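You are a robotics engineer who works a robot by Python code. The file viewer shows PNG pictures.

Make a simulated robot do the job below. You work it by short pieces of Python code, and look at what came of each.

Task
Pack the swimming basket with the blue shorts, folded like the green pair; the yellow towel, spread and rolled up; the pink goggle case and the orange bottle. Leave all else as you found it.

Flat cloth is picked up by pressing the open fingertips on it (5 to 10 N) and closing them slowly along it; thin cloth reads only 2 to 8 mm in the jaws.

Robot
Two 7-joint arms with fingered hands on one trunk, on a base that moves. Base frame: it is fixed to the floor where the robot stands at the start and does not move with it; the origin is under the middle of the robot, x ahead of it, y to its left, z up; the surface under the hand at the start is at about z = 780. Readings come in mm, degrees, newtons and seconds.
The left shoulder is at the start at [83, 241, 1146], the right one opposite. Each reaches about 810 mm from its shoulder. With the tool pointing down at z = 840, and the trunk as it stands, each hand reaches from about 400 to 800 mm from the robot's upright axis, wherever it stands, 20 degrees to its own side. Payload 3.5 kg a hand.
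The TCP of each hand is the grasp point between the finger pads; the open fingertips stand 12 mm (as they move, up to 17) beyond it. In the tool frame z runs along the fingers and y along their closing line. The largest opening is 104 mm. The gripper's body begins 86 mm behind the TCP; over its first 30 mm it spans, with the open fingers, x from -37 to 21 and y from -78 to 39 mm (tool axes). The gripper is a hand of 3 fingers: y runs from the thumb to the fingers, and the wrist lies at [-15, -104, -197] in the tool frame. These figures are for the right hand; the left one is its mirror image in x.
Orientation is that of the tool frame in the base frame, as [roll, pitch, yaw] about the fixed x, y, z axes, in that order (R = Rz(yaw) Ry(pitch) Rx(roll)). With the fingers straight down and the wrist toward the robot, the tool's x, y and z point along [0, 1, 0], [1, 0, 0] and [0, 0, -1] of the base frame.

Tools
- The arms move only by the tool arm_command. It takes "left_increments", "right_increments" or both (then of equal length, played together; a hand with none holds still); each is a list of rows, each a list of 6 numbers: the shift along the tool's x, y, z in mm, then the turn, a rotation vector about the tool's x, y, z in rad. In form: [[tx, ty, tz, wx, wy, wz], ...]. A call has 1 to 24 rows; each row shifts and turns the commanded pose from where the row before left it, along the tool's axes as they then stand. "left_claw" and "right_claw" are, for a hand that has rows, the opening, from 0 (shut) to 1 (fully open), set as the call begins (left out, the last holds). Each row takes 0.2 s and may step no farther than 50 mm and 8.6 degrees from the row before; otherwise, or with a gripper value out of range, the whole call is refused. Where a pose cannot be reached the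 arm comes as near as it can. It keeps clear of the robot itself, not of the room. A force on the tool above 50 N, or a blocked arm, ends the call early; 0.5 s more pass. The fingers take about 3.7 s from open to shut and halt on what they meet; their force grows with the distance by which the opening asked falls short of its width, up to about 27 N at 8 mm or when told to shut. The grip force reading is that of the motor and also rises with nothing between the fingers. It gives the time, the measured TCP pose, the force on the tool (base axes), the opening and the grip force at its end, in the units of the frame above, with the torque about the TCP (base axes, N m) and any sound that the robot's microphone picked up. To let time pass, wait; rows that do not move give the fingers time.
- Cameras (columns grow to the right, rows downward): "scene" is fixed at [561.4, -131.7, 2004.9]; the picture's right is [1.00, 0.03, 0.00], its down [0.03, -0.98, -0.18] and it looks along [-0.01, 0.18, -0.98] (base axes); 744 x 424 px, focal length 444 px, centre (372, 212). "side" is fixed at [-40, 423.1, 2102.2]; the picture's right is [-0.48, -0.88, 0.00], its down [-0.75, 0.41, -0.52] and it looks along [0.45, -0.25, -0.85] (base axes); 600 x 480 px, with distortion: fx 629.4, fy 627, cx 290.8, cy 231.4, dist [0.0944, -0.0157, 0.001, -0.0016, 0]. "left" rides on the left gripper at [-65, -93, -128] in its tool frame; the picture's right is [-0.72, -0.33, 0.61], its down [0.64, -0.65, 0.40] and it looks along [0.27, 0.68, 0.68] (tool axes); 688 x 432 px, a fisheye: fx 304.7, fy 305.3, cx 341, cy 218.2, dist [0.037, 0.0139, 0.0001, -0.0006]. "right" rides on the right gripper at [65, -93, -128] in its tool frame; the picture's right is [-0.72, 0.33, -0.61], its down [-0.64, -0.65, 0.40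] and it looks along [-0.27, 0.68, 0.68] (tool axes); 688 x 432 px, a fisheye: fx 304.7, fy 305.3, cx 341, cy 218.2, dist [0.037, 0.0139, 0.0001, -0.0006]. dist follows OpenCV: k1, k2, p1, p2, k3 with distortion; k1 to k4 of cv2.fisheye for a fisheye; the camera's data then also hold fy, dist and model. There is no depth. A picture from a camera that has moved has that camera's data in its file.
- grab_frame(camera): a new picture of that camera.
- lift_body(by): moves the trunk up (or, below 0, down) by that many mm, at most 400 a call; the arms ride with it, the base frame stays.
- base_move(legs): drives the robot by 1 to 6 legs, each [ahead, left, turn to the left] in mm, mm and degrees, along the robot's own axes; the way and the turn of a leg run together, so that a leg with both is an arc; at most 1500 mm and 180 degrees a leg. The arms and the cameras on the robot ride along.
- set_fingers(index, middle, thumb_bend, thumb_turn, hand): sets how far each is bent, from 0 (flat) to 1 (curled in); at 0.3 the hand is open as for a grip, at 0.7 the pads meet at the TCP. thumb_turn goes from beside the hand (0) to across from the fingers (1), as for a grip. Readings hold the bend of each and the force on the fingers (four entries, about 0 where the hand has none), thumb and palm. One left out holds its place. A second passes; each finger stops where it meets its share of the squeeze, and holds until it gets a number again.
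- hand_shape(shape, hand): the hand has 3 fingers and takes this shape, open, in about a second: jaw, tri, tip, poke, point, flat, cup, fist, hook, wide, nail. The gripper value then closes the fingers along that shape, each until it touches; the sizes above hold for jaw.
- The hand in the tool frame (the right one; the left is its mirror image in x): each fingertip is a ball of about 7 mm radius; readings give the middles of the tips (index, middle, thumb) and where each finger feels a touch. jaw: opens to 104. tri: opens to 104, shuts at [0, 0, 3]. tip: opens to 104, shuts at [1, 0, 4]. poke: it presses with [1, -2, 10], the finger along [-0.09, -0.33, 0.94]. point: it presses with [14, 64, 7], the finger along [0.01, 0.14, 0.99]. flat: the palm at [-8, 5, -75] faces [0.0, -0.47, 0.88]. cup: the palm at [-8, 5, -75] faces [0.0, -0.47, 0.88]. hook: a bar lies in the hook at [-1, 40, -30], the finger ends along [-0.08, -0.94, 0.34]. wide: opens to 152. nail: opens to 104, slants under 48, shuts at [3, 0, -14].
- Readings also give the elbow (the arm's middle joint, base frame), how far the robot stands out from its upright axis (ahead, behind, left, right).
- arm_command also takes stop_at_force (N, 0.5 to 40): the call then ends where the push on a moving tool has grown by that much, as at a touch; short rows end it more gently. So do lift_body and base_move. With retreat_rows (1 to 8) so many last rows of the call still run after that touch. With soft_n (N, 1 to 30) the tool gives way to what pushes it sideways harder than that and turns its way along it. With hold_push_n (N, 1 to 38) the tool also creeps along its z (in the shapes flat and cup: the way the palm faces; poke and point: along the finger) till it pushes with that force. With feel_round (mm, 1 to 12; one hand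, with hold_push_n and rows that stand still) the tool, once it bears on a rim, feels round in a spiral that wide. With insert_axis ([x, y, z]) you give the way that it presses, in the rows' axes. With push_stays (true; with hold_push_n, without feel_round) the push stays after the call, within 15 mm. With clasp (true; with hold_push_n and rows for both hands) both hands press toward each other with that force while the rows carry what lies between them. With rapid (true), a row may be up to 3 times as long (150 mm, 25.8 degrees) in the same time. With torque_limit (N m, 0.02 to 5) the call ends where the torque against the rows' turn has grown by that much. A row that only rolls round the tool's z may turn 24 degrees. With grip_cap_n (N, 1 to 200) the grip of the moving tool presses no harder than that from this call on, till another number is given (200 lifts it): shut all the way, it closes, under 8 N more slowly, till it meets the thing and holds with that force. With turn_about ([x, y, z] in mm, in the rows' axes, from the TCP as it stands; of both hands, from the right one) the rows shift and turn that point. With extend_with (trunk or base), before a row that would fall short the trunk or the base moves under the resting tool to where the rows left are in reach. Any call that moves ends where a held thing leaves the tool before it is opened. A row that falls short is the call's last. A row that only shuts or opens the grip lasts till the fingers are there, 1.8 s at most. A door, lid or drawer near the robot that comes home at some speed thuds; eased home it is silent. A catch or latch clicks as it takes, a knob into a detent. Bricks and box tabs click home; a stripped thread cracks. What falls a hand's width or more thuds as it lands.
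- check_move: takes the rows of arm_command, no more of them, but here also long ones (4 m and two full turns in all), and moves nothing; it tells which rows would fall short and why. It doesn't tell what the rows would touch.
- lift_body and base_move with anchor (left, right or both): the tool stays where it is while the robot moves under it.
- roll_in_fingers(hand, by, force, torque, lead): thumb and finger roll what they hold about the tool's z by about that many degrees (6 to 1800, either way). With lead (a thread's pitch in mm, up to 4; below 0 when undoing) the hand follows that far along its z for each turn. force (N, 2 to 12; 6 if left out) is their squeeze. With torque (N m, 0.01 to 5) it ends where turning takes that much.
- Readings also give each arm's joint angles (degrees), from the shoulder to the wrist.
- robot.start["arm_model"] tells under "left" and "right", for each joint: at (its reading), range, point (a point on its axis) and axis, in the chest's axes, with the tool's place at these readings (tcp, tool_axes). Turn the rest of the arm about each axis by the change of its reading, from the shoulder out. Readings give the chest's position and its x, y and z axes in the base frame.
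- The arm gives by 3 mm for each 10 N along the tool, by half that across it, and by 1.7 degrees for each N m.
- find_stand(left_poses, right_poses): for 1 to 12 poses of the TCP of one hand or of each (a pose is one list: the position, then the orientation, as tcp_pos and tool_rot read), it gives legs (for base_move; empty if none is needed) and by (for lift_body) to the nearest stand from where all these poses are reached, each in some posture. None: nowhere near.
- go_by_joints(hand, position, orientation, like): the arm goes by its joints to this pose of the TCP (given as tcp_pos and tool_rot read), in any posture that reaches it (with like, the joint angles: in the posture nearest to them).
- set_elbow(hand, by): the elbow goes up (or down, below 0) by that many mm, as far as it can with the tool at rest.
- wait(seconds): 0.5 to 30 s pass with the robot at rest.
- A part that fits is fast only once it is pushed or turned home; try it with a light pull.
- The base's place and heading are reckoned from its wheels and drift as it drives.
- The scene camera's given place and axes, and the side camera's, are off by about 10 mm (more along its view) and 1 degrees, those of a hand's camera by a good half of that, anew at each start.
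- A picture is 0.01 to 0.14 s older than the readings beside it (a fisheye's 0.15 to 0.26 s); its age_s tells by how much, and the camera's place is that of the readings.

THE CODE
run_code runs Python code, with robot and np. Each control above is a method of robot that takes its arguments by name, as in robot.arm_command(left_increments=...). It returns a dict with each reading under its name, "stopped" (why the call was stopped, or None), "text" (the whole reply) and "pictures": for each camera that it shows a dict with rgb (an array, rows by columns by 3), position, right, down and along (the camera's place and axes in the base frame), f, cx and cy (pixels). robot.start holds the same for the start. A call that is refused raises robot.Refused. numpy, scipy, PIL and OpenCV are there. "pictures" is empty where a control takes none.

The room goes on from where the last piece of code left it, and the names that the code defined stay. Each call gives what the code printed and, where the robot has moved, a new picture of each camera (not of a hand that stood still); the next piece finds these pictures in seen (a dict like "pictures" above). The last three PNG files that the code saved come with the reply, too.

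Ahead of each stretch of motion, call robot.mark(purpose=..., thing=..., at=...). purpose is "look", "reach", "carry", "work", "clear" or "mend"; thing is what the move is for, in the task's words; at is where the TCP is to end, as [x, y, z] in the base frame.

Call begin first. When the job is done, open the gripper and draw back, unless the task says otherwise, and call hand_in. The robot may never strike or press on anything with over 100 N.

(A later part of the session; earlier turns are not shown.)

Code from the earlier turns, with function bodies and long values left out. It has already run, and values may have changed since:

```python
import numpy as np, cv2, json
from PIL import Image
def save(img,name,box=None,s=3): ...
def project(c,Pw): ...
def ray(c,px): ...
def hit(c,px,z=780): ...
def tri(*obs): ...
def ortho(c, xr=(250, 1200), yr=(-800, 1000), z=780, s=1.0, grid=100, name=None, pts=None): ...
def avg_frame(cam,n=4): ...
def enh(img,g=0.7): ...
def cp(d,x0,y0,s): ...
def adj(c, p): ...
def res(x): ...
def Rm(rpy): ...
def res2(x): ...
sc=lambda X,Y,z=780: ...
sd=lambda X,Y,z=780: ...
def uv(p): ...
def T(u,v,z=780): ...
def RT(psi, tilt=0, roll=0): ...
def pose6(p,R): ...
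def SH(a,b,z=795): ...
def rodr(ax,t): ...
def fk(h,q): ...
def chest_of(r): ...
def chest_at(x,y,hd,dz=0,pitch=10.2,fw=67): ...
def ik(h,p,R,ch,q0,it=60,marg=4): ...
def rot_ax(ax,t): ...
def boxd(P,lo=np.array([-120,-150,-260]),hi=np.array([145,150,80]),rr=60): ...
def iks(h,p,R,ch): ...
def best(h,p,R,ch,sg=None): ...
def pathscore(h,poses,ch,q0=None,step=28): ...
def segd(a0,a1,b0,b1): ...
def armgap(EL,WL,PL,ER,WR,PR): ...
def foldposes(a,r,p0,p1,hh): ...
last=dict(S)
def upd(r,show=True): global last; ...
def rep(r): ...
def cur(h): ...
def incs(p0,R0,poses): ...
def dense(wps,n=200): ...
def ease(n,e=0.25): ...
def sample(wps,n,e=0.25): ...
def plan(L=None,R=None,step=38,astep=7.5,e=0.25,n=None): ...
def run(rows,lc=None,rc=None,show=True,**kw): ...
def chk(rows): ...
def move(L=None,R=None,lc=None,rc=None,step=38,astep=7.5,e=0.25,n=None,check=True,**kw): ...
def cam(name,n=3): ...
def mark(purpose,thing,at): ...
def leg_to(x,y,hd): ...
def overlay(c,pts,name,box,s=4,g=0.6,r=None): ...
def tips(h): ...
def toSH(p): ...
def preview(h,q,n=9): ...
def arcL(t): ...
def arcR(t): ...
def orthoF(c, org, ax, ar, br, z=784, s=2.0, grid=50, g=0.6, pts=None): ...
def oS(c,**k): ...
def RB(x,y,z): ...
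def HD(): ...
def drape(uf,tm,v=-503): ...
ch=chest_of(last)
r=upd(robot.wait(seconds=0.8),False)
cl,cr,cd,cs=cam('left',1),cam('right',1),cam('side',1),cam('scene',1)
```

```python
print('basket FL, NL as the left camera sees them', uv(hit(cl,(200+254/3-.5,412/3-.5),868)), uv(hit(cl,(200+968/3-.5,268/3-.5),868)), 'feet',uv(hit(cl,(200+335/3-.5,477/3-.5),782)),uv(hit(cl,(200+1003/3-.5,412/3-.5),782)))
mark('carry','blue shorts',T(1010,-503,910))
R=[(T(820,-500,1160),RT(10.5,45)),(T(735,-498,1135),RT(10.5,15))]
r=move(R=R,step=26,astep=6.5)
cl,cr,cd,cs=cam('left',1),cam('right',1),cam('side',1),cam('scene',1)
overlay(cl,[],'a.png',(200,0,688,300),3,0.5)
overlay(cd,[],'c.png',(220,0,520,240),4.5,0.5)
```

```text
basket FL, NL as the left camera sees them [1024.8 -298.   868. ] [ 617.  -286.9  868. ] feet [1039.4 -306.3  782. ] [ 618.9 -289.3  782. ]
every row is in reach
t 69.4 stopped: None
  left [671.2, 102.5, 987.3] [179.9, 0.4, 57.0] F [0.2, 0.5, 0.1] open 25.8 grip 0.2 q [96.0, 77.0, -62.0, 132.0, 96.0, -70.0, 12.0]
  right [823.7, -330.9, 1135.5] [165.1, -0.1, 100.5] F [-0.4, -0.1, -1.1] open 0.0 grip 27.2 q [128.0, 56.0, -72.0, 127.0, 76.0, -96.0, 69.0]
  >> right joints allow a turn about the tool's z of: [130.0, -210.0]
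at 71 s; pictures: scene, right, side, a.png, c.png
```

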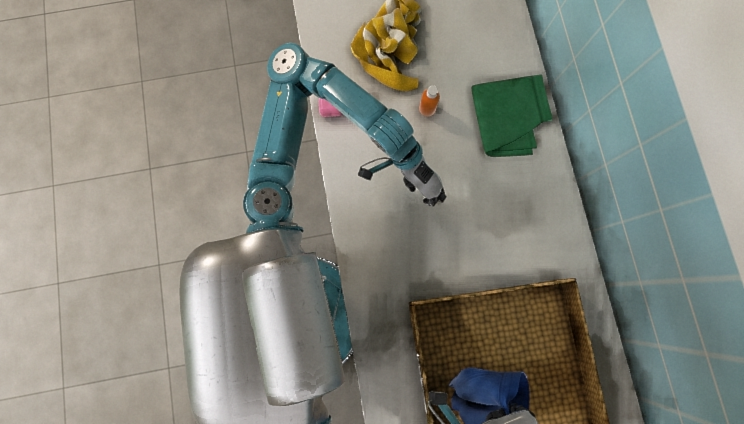

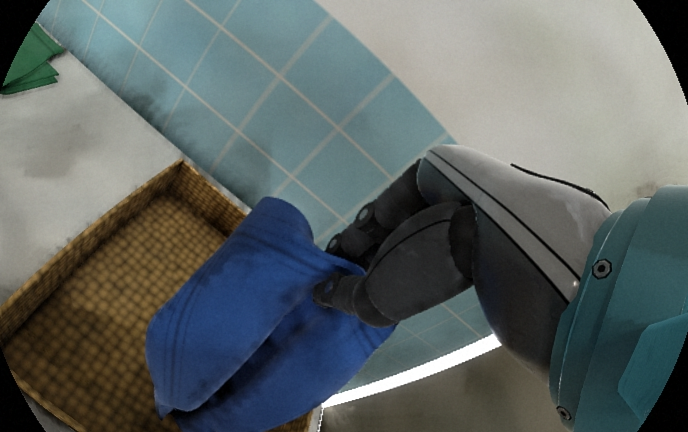

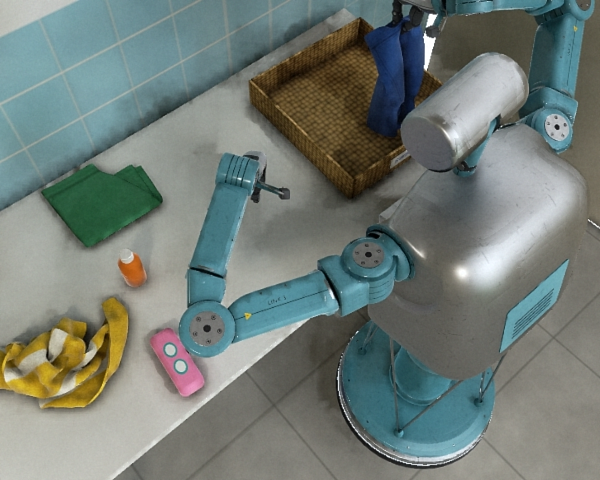

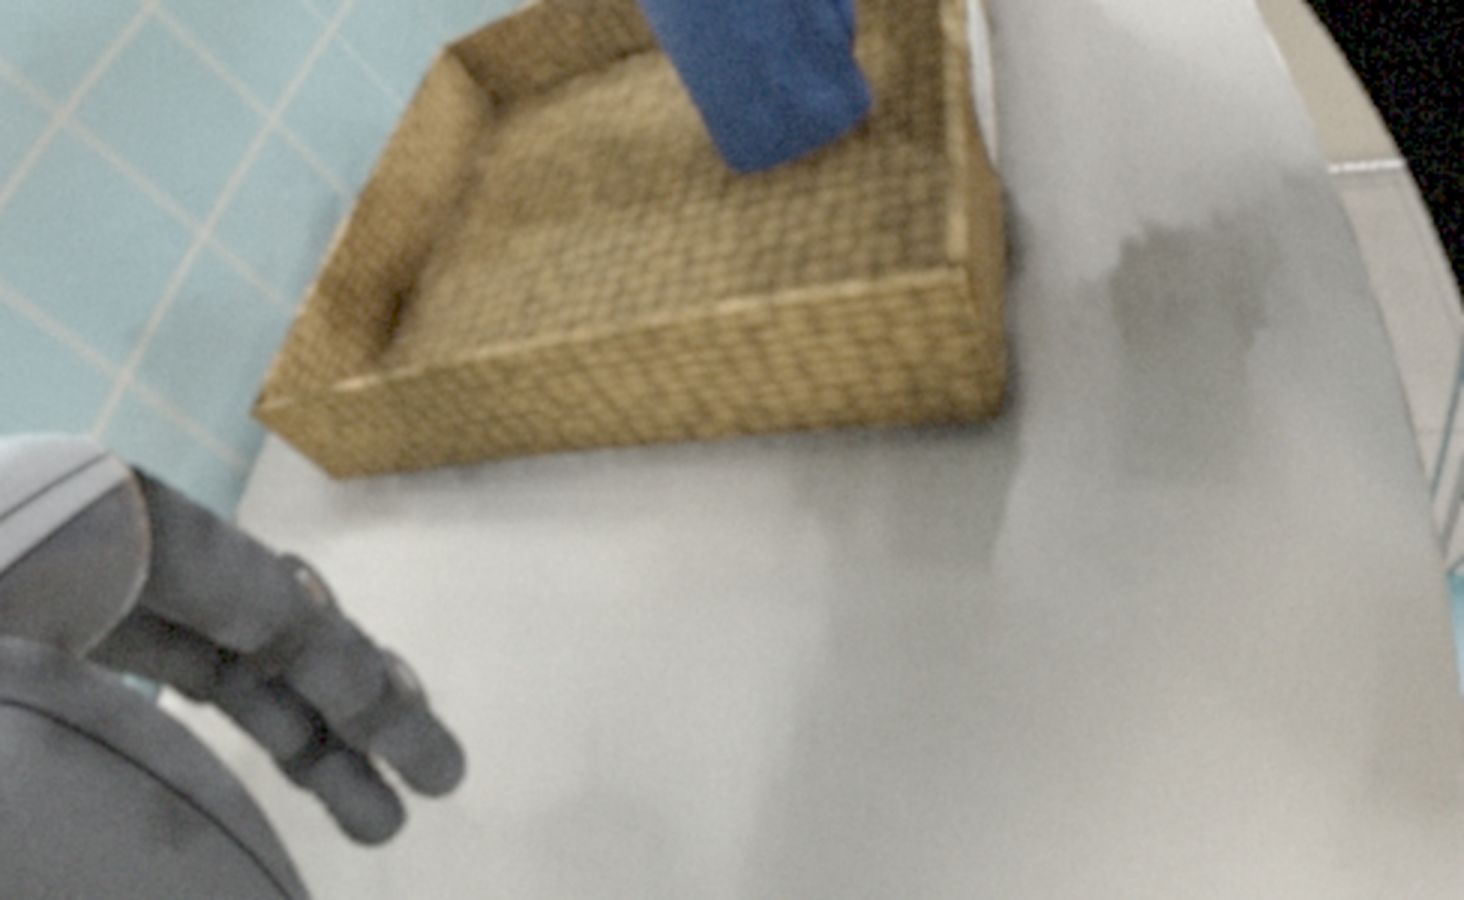

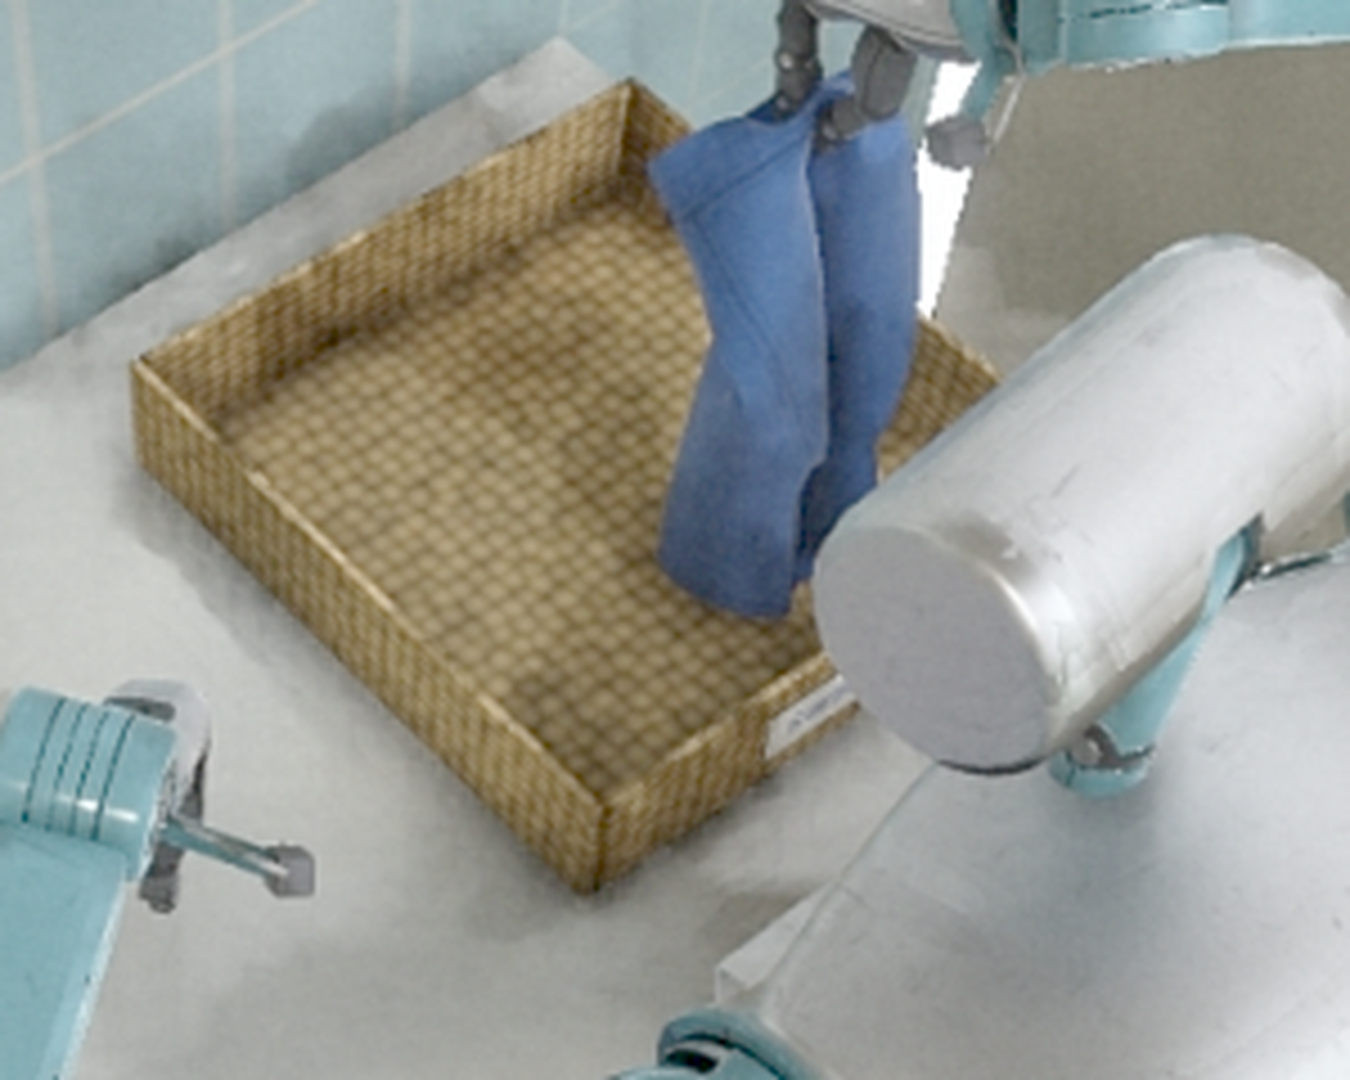

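```python
mark('carry','blue shorts',T(985,-505,900))
R=[(T(760,-499,1100),RT(10.5,15)),(T(835,-501,1050),RT(10.5,12)),(T(915,-503,985),RT(10.5,8)),(T(985,-505,900),RT(10.5,8))]
r=move(R=R,step=26,astep=6.5)
cl,cr,cd,cs=cam('left',1),cam('right',1),cam('side',1),cam('scene',1)
overlay(cl,[],'a.png',(280,0,560,170),5,0.5)
overlay(cs,[],'b.png',(400,260,700,424),5,0.5)
overlay(cd,[],'c.png',(220,0,520,240),4.5,0.5)
```

```text
every row is in reach
t 74.6 stopped: None
  left [671.2, 102.5, 987.4] [179.9, 0.4, 57.0] F [0.1, 0.2, 0.1] open 25.8 grip 0.2 q [96.0, 77.0, -62.0, 132.0, 96.0, -70.0, 12.0]
  right [1070.7, -284.3, 900.6] [171.8, -0.2, 100.6] F [-1.2, -0.2, 0.6] open 0.0 grip 27.0 q [100.0, 33.0, -88.0, 71.0, 55.0, -56.0, 49.0]
  >> right joints allow a turn about the tool's z of: [70.0, -60.0]
at 75 s; pictures: scene, right, side, a.png, b.png, c.png
```

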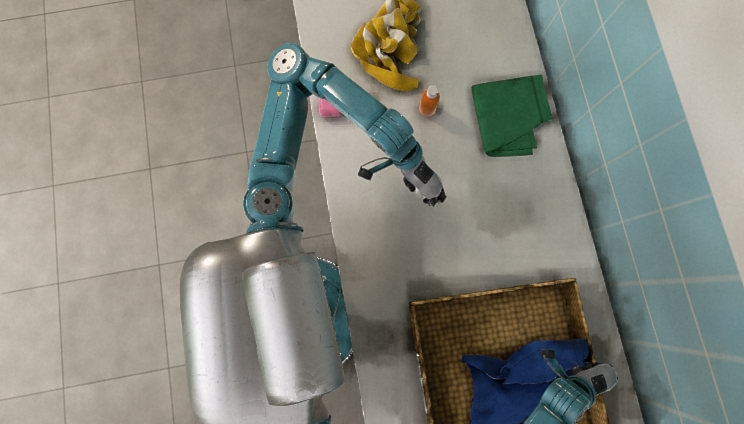

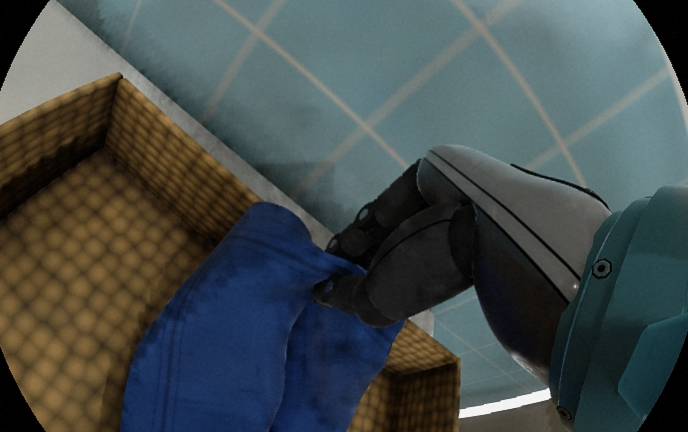

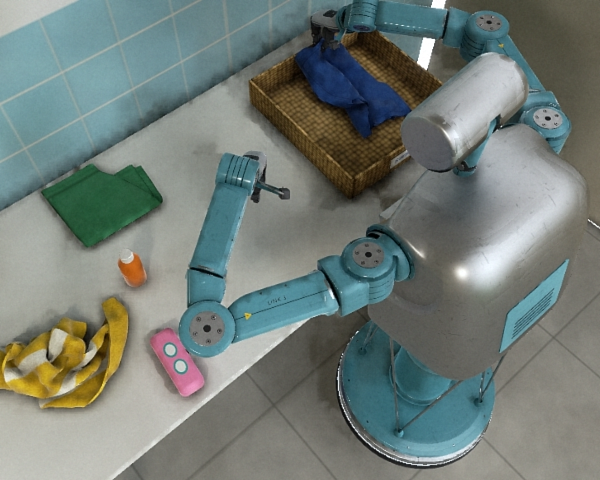

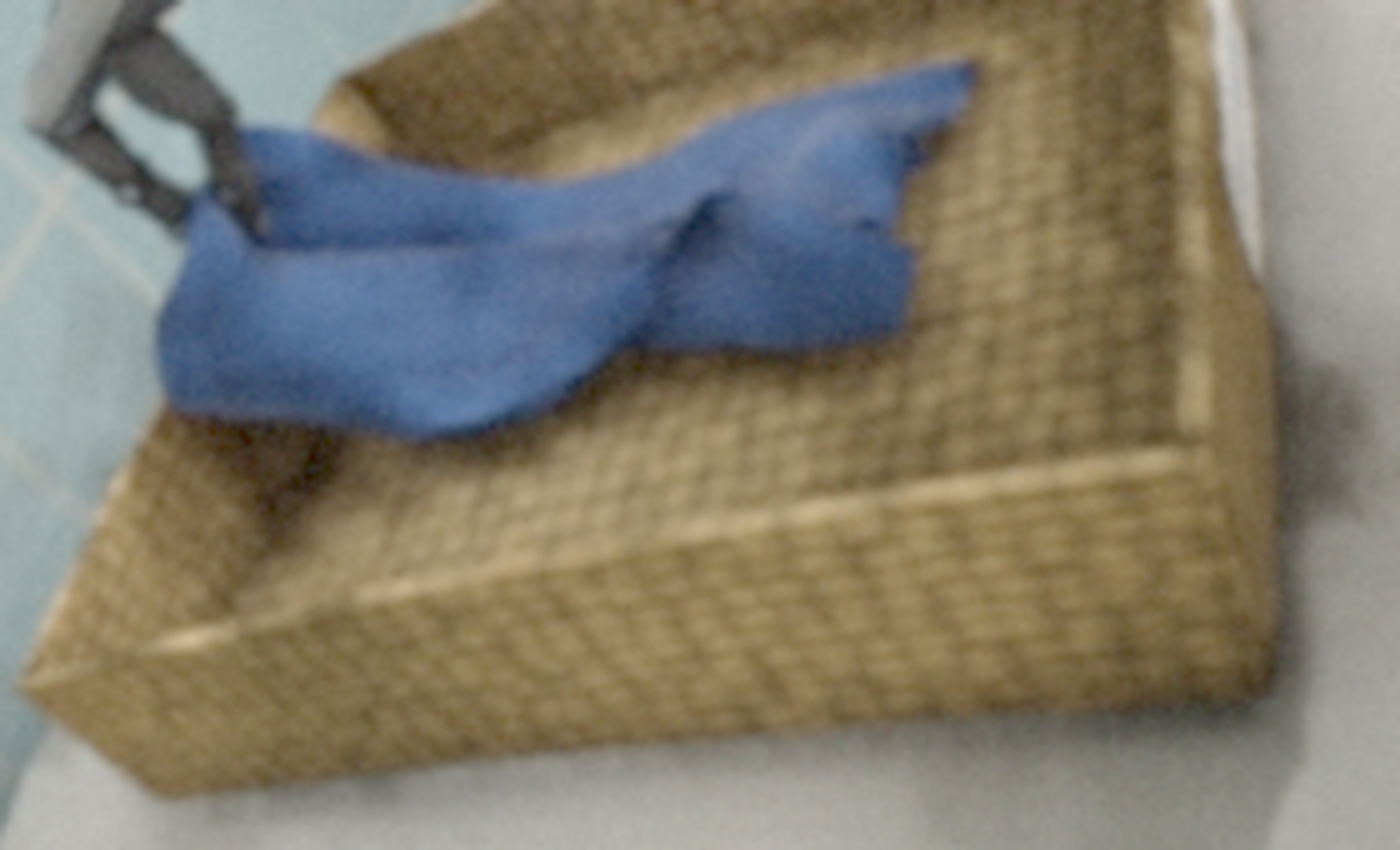

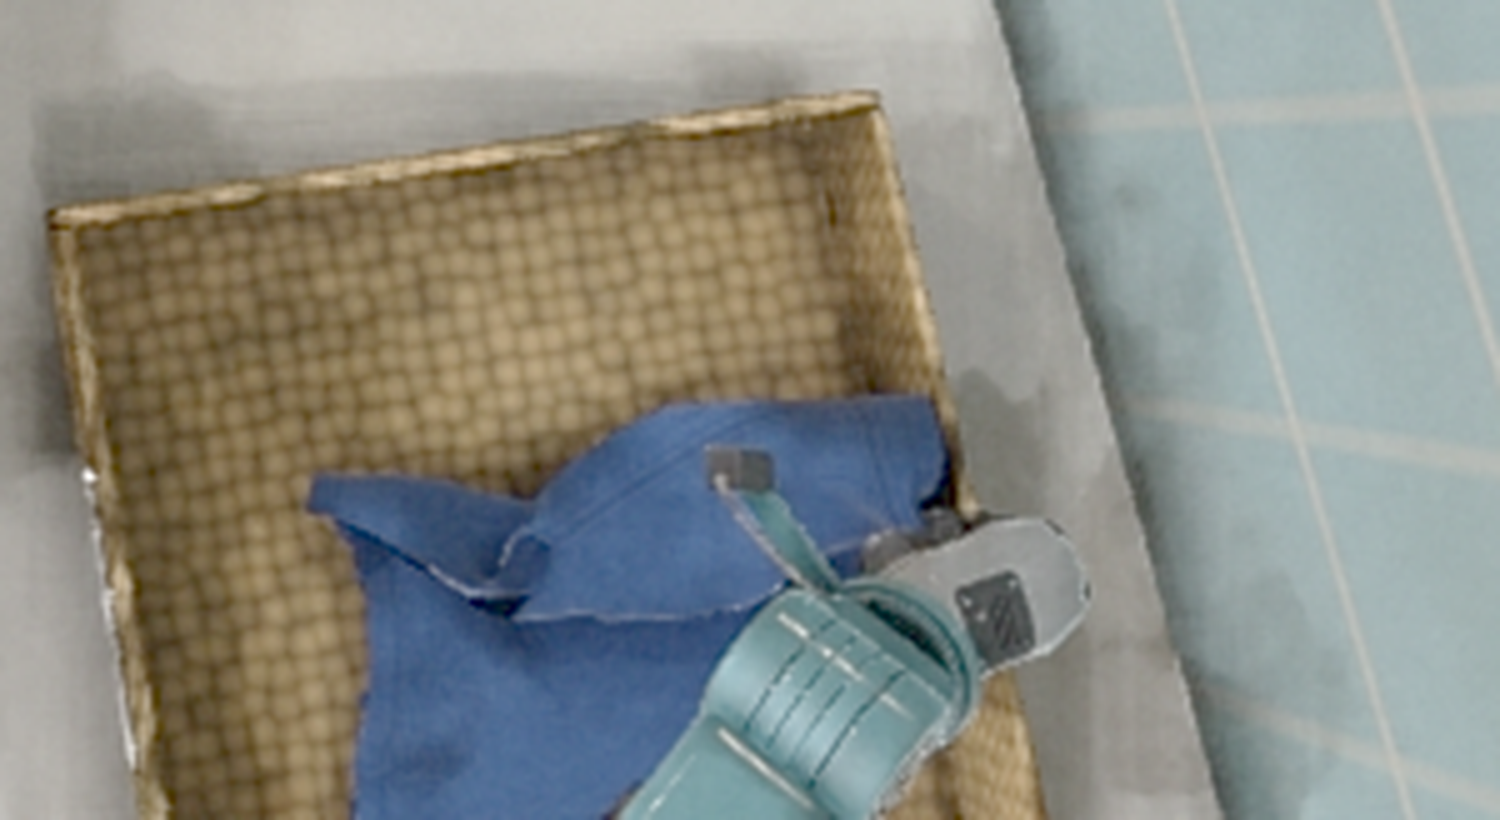

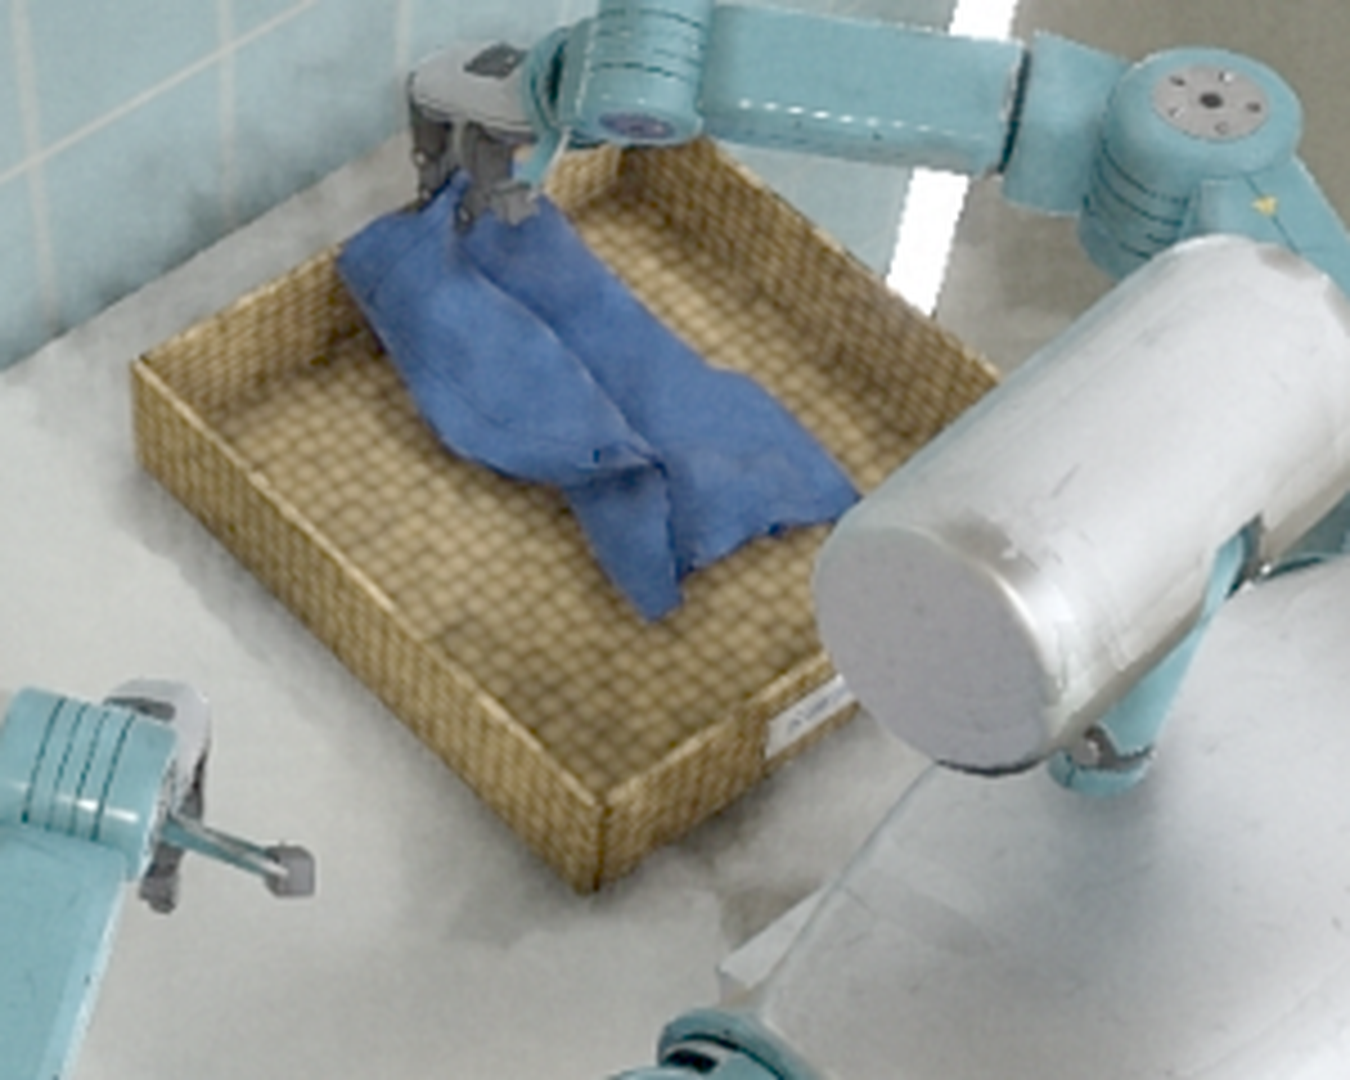

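```python
cl,cr,cd,cs=cam('left',6),cam('right',1),cam('side',6),cam('scene',6)
def crop(c,box,name,s,g=0.5,con=1.0,pts=(),grid=10):
    im=Image.fromarray(c['rgb']).crop(box); a=np.array(im.resize((int(im.width*s),int(im.height*s)),Image.BICUBIC)).astype(float)
    a=(np.clip(a/255*con,0,1)**g*255).astype(np.uint8)
    if grid:
        for x in range(int(np.ceil(box[0]/grid))*grid,box[2],grid):
            X=int((x+.5-box[0])*s); cv2.line(a,(X,0),(X,8),(255,0,0),1); cv2.putText(a,str(x),(X-12,20),0,0.4,(255,0,0),1)
        for y in range(int(np.ceil(box[1]/grid))*grid,box[3],grid):
            Y=int((y+.5-box[1])*s); cv2.line(a,(0,Y),(8,Y),(255,0,0),1); cv2.putText(a,str(y),(10,Y+4),0,0.4,(255,0,0),1)
    for p in pts:
        u=(project(c,p)+0.5-np.array(box[:2]))*s; cv2.circle(a,(int(u[0]),int(u[1])),5,(255,0,255),2)
    Image.fromarray(a).save(name)
    return lambda X,Y:(c,(box[0]+X/s-.5,box[1]+Y/s-.5))
fs=crop(cs,(450,325,600,424),'a.png',9,0.8,2.2)
fd=crop(cd,(290,35,420,145),'b.png',9,0.8,2.2)
fl=crop(cl,(300,0,490,100),'c.png',7,0.8,2.2)
```

```text
at 75 s; pictures: a.png, b.png, c.png
```

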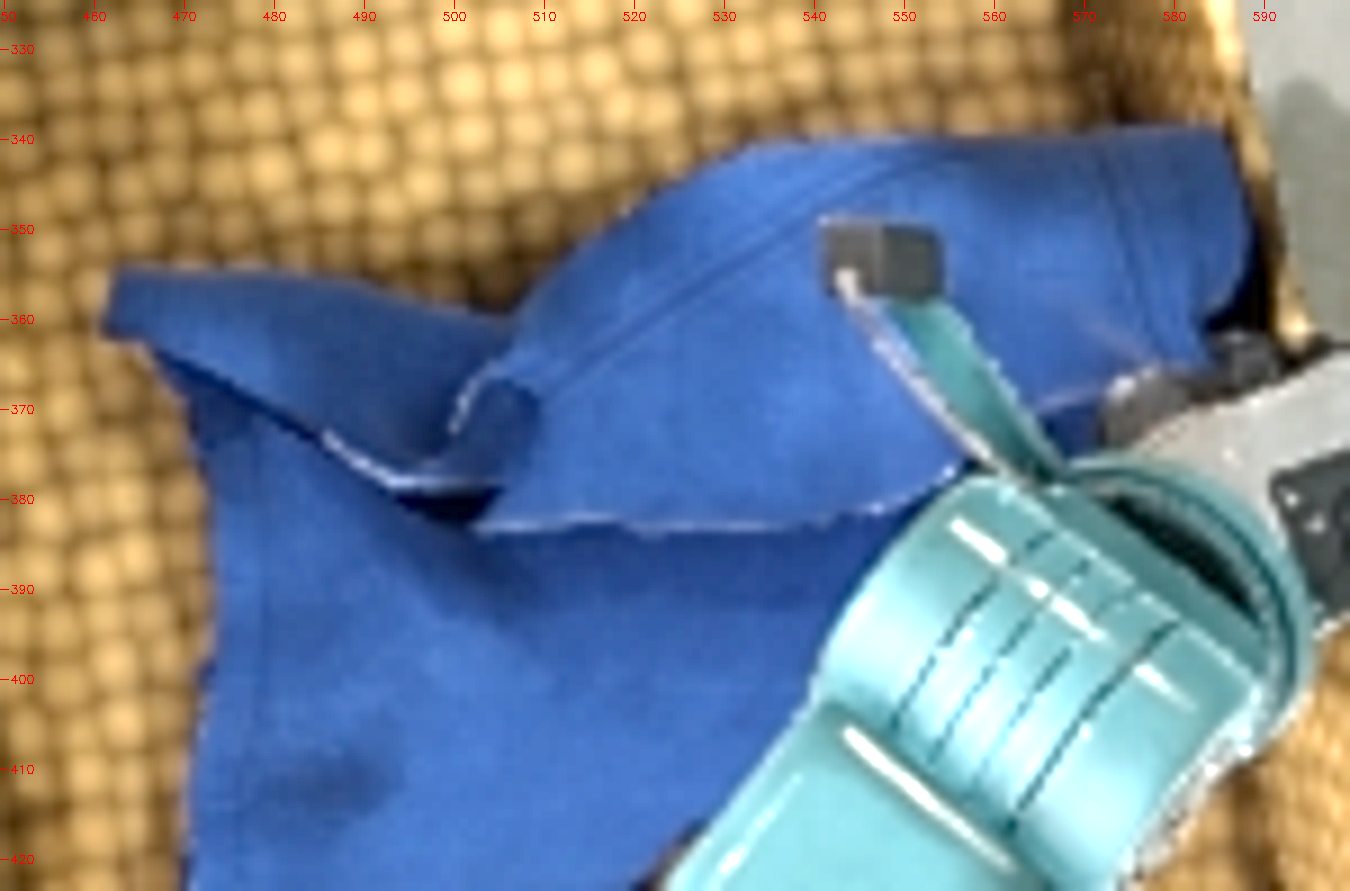

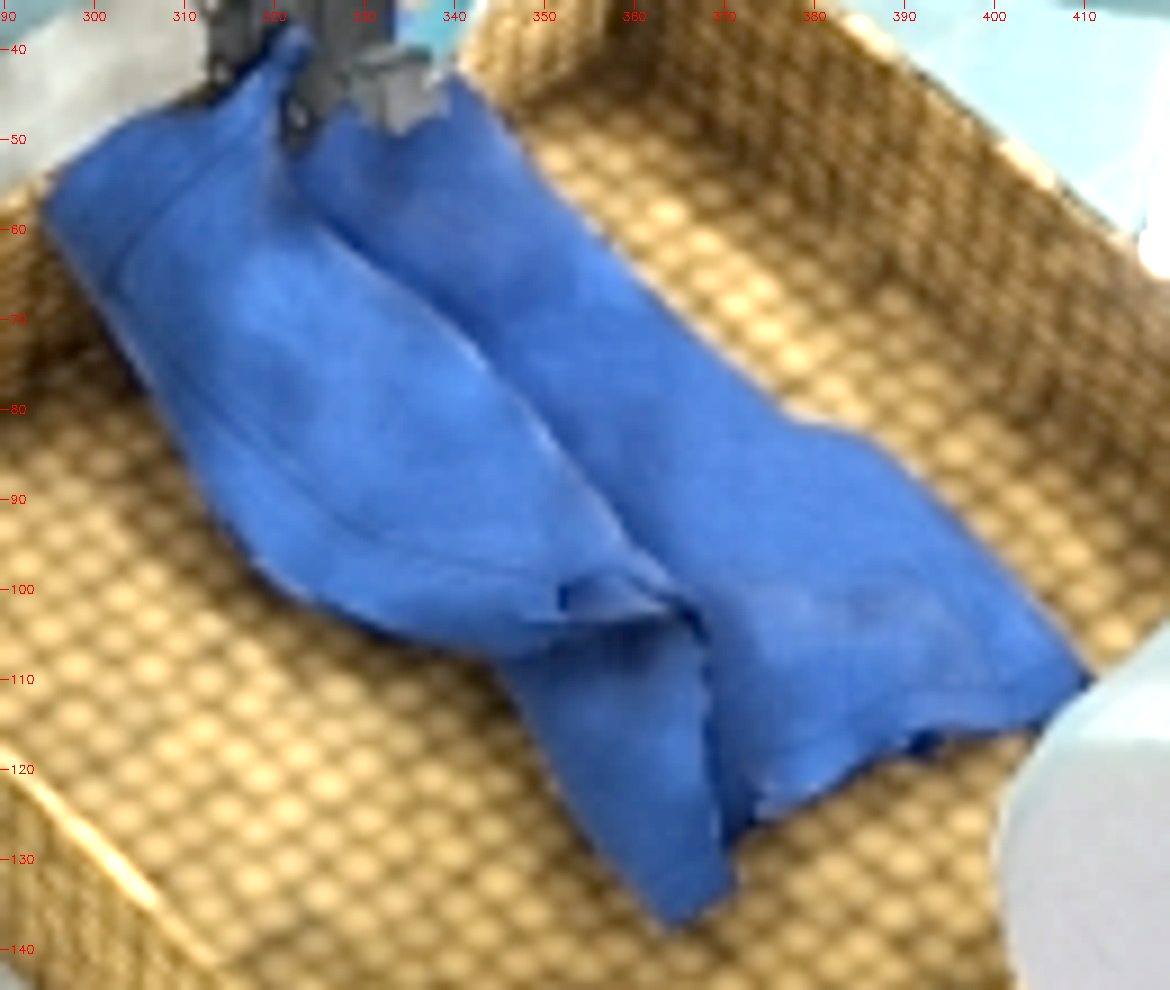

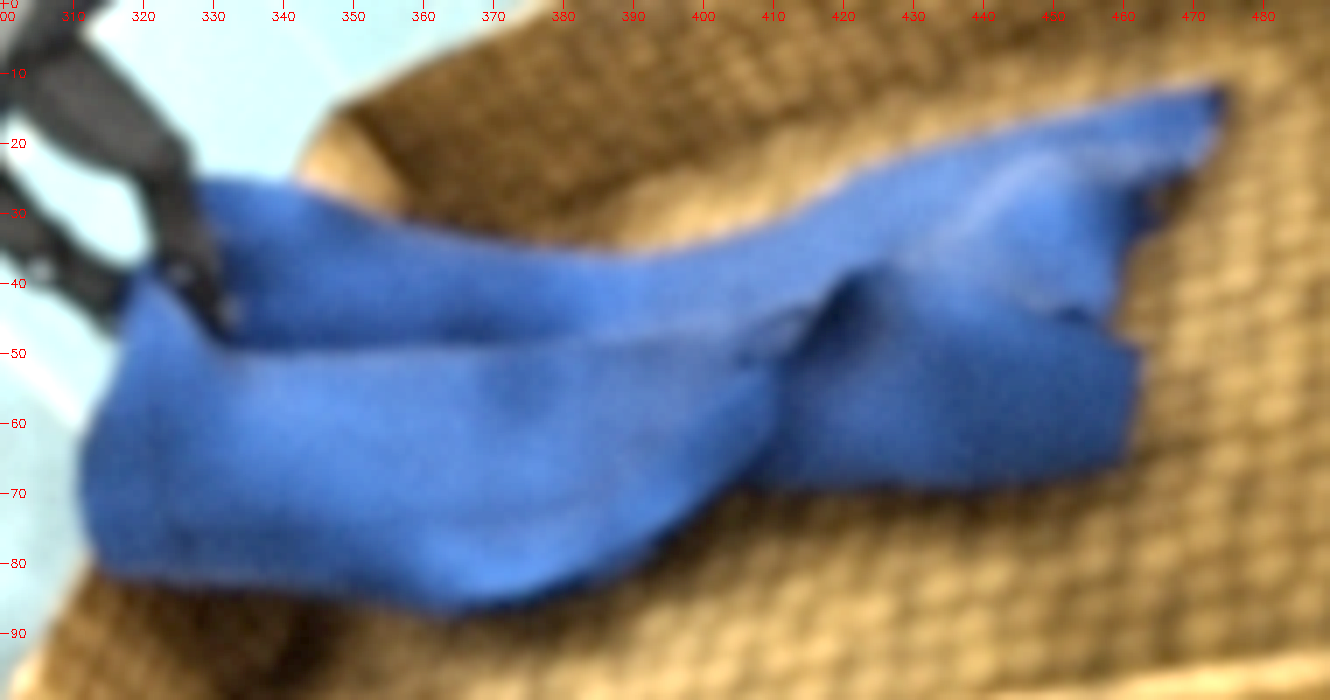

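```python
for n,o in dict(crotch=(fs(525,385),fd(565,590),fl(745,360)),ridge=(fs(450,490),fd(690,610),fl(870,265)),hemin=(fs(102,330),fd(735,885),fl(1142,352)),bulge=(fs(760,145),fd(265,570),fl(450,618)),waist=(fs(1215,130),fd(42,205),fl(95,572))).items():
    p,e=tri(*o); print(n,uv(p),e)
p,e=tri(fd(1092,680),fl(1225,88)); print('outer hem',uv(p),e)
for z in (810,830,850): print(z,uv(hit(*fs(700,530),z)),uv(hit(*fs(880,505),z)))
print('hem',uv(hit(*fs(215,550),795)),uv(hit(*fs(188,880),795)))
ch=chest_of(last)
for ps in (-100,-80,-60,-40):
    print(ps,[round(best('left',T(u,v,z),RT(ps,tl),ch,-1)[0]) for (u,v,z,tl) in [(800,-510,810,0),(800,-510,810,20),(800,-470,840,0),(800,-470,840,20),(800,-380,810,0)]])
print(last['right_elbow'],uv(last['right_elbow']))
```

```text
crotch [ 827.5 -484.3  831.8] [1.9, 1.2, 2.1]
ridge [ 797.  -507.5  833. ] [4.9, 0.7, 5.5]
hemin [ 717.3 -449.1  824.2] [0.9, 0.8, 1.4]
bulge [ 913.3 -435.3  813.2] [1.9, 7.6, 6.0]
waist [1021.8 -446.6  865.3] [0.9, 1.5, 0.8]
outer hem [ 712.2 -600.3  803.2] [3.8, 3.8]
810 [ 873.8 -534.5  810. ] [ 925.3 -537.3  810. ]
830 [ 867.9 -529.5  830. ] [ 918.4 -532.3  830. ]
850 [ 861.9 -524.6  850. ] [ 911.6 -527.4  850. ]
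hem [ 741.5 -518.   795. ] [ 714.4 -602.   795. ]
-100 [-99, -99, -99, -99, 7]
-80 [-99, 3, 3, 16, 25]
-60 [-1, 16, 12, 25, 30]
-40 [2, 16, 13, 25, 31]
[741.0, -516.0, 1083.0] [ 614.6 -661.5 1083. ]
at 75 s; pictures: none, as the robot has not moved
```

```python
print(RT(0,0,20)[:,2].round(2).tolist())
for ps in (-45,-30,-15,0,12):
    o=[]
    for ro in (0,-15,-25):
        for tl in (0,10):
            o.append((ro,tl,[round(best('left',T(u,v,z),RT(ps,tl,ro),ch,-1)[0]) for (u,v,z) in [(800,-555,880),(800,-555,806),(800,-400,806)]]))
    print(ps,o)
```

```text
[0.0, 0.34, -0.94]
-45 [(0, 0, [-99, -99, 27]), (0, 10, [1, -1, 33]), (-15, 0, [-99, -99, 28]), (-15, 10, [1, -5, 34]), (-25, 0, [-99, -99, 24]), (-25, 10, [-6, -99, 32])]
-30 [(0, 0, [-15, -99, 26]), (0, 10, [-1, -3, 31]), (-15, 0, [-7, -99, 30]), (-15, 10, [4, 2, 35]), (-25, 0, [-4, -99, 32]), (-25, 10, [7, 4, 37])]
-15 [(0, 0, [-99, -99, 23]), (0, 10, [-7, -9, 27]), (-15, 0, [-4, -7, 30]), (-15, 10, [3, 1, 34]), (-25, 0, [2, -1, 34]), (-25, 10, [8, 6, 38])]
0 [(0, 0, [-99, -99, 19]), (0, 10, [-17, -25, 21]), (-15, 0, [-7, -9, 28]), (-15, 10, [-2, -4, 30]), (-25, 0, [1, 0, 33]), (-25, 10, [5, 3, 35])]
12 [(0, 0, [-99, -99, 15]), (0, 10, [-99, -99, 16]), (-15, 0, [-11, -15, 25]), (-15, 10, [-8, -10, 25]), (-25, 0, [-2, -3, 30]), (-25, 10, [0, -1, 31])]
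at 75 s; pictures: none, as the robot has not moved
```

```python
mark('mend','blue shorts',T(803,-547,818))
L=[(T(740,-250,950),RT(-28,5,-10)),(T(780,-440,885),RT(-20,10,-22)),(T(798,-538,862),RT(-18,10,-25)),(T(803,-547,818),RT(-18,10,-25))]
r=move(L=L,lc=0.42,step=32)
cl,cd,cs=cam('left',2),cam('side',2),cam('scene',2)
crop(cs,(420,280,620,424),'a.png',6,0.8,2.2)
crop(cd,(270,15,430,175),'b.png',7,0.8,2.2)
crop(cl,(200,100,688,432),'c.png',2.8,0.8,2.2,grid=50);
```

```text
every row is in reach
t 77.9 stopped: None
  left [808.2, -155.6, 926.8] [172.7, 14.3, 63.2] F [-0.5, 1.3, 0.9] open 42.2 grip 0.1 q [90.0, 26.0, -74.0, 111.0, 59.0, -63.0, 52.0]
  right [1070.5, -284.1, 900.9] [171.7, -0.2, 100.6] F [-0.9, -0.4, -0.4] open 0.0 grip 26.9 q [100.0, 33.0, -88.0, 71.0, 55.0, -56.0, 49.0]
  >> left joints allow a turn about the tool's z of: [140.0, -150.0]
t 81.1 stopped: None
  left [900.1, -364.9, 818.3] [168.8, 24.6, 67.1] F [0.2, 0.6, 1.3] open 42.2 grip 0.0 q [84.0, -15.0, -88.0, 55.0, 49.0, -35.0, 58.0]
  right [1070.6, -284.2, 900.8] [171.7, -0.2, 100.6] F [-0.7, 0.3, 0.2] open 0.0 grip 27.1 q [100.0, 33.0, -88.0, 71.0, 55.0, -56.0, 49.0]
  >> left joints allow a turn about the tool's z of: [10.0, -30.0]
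at 81 s; pictures: scene, left, side, a.png, b.png, c.png
```

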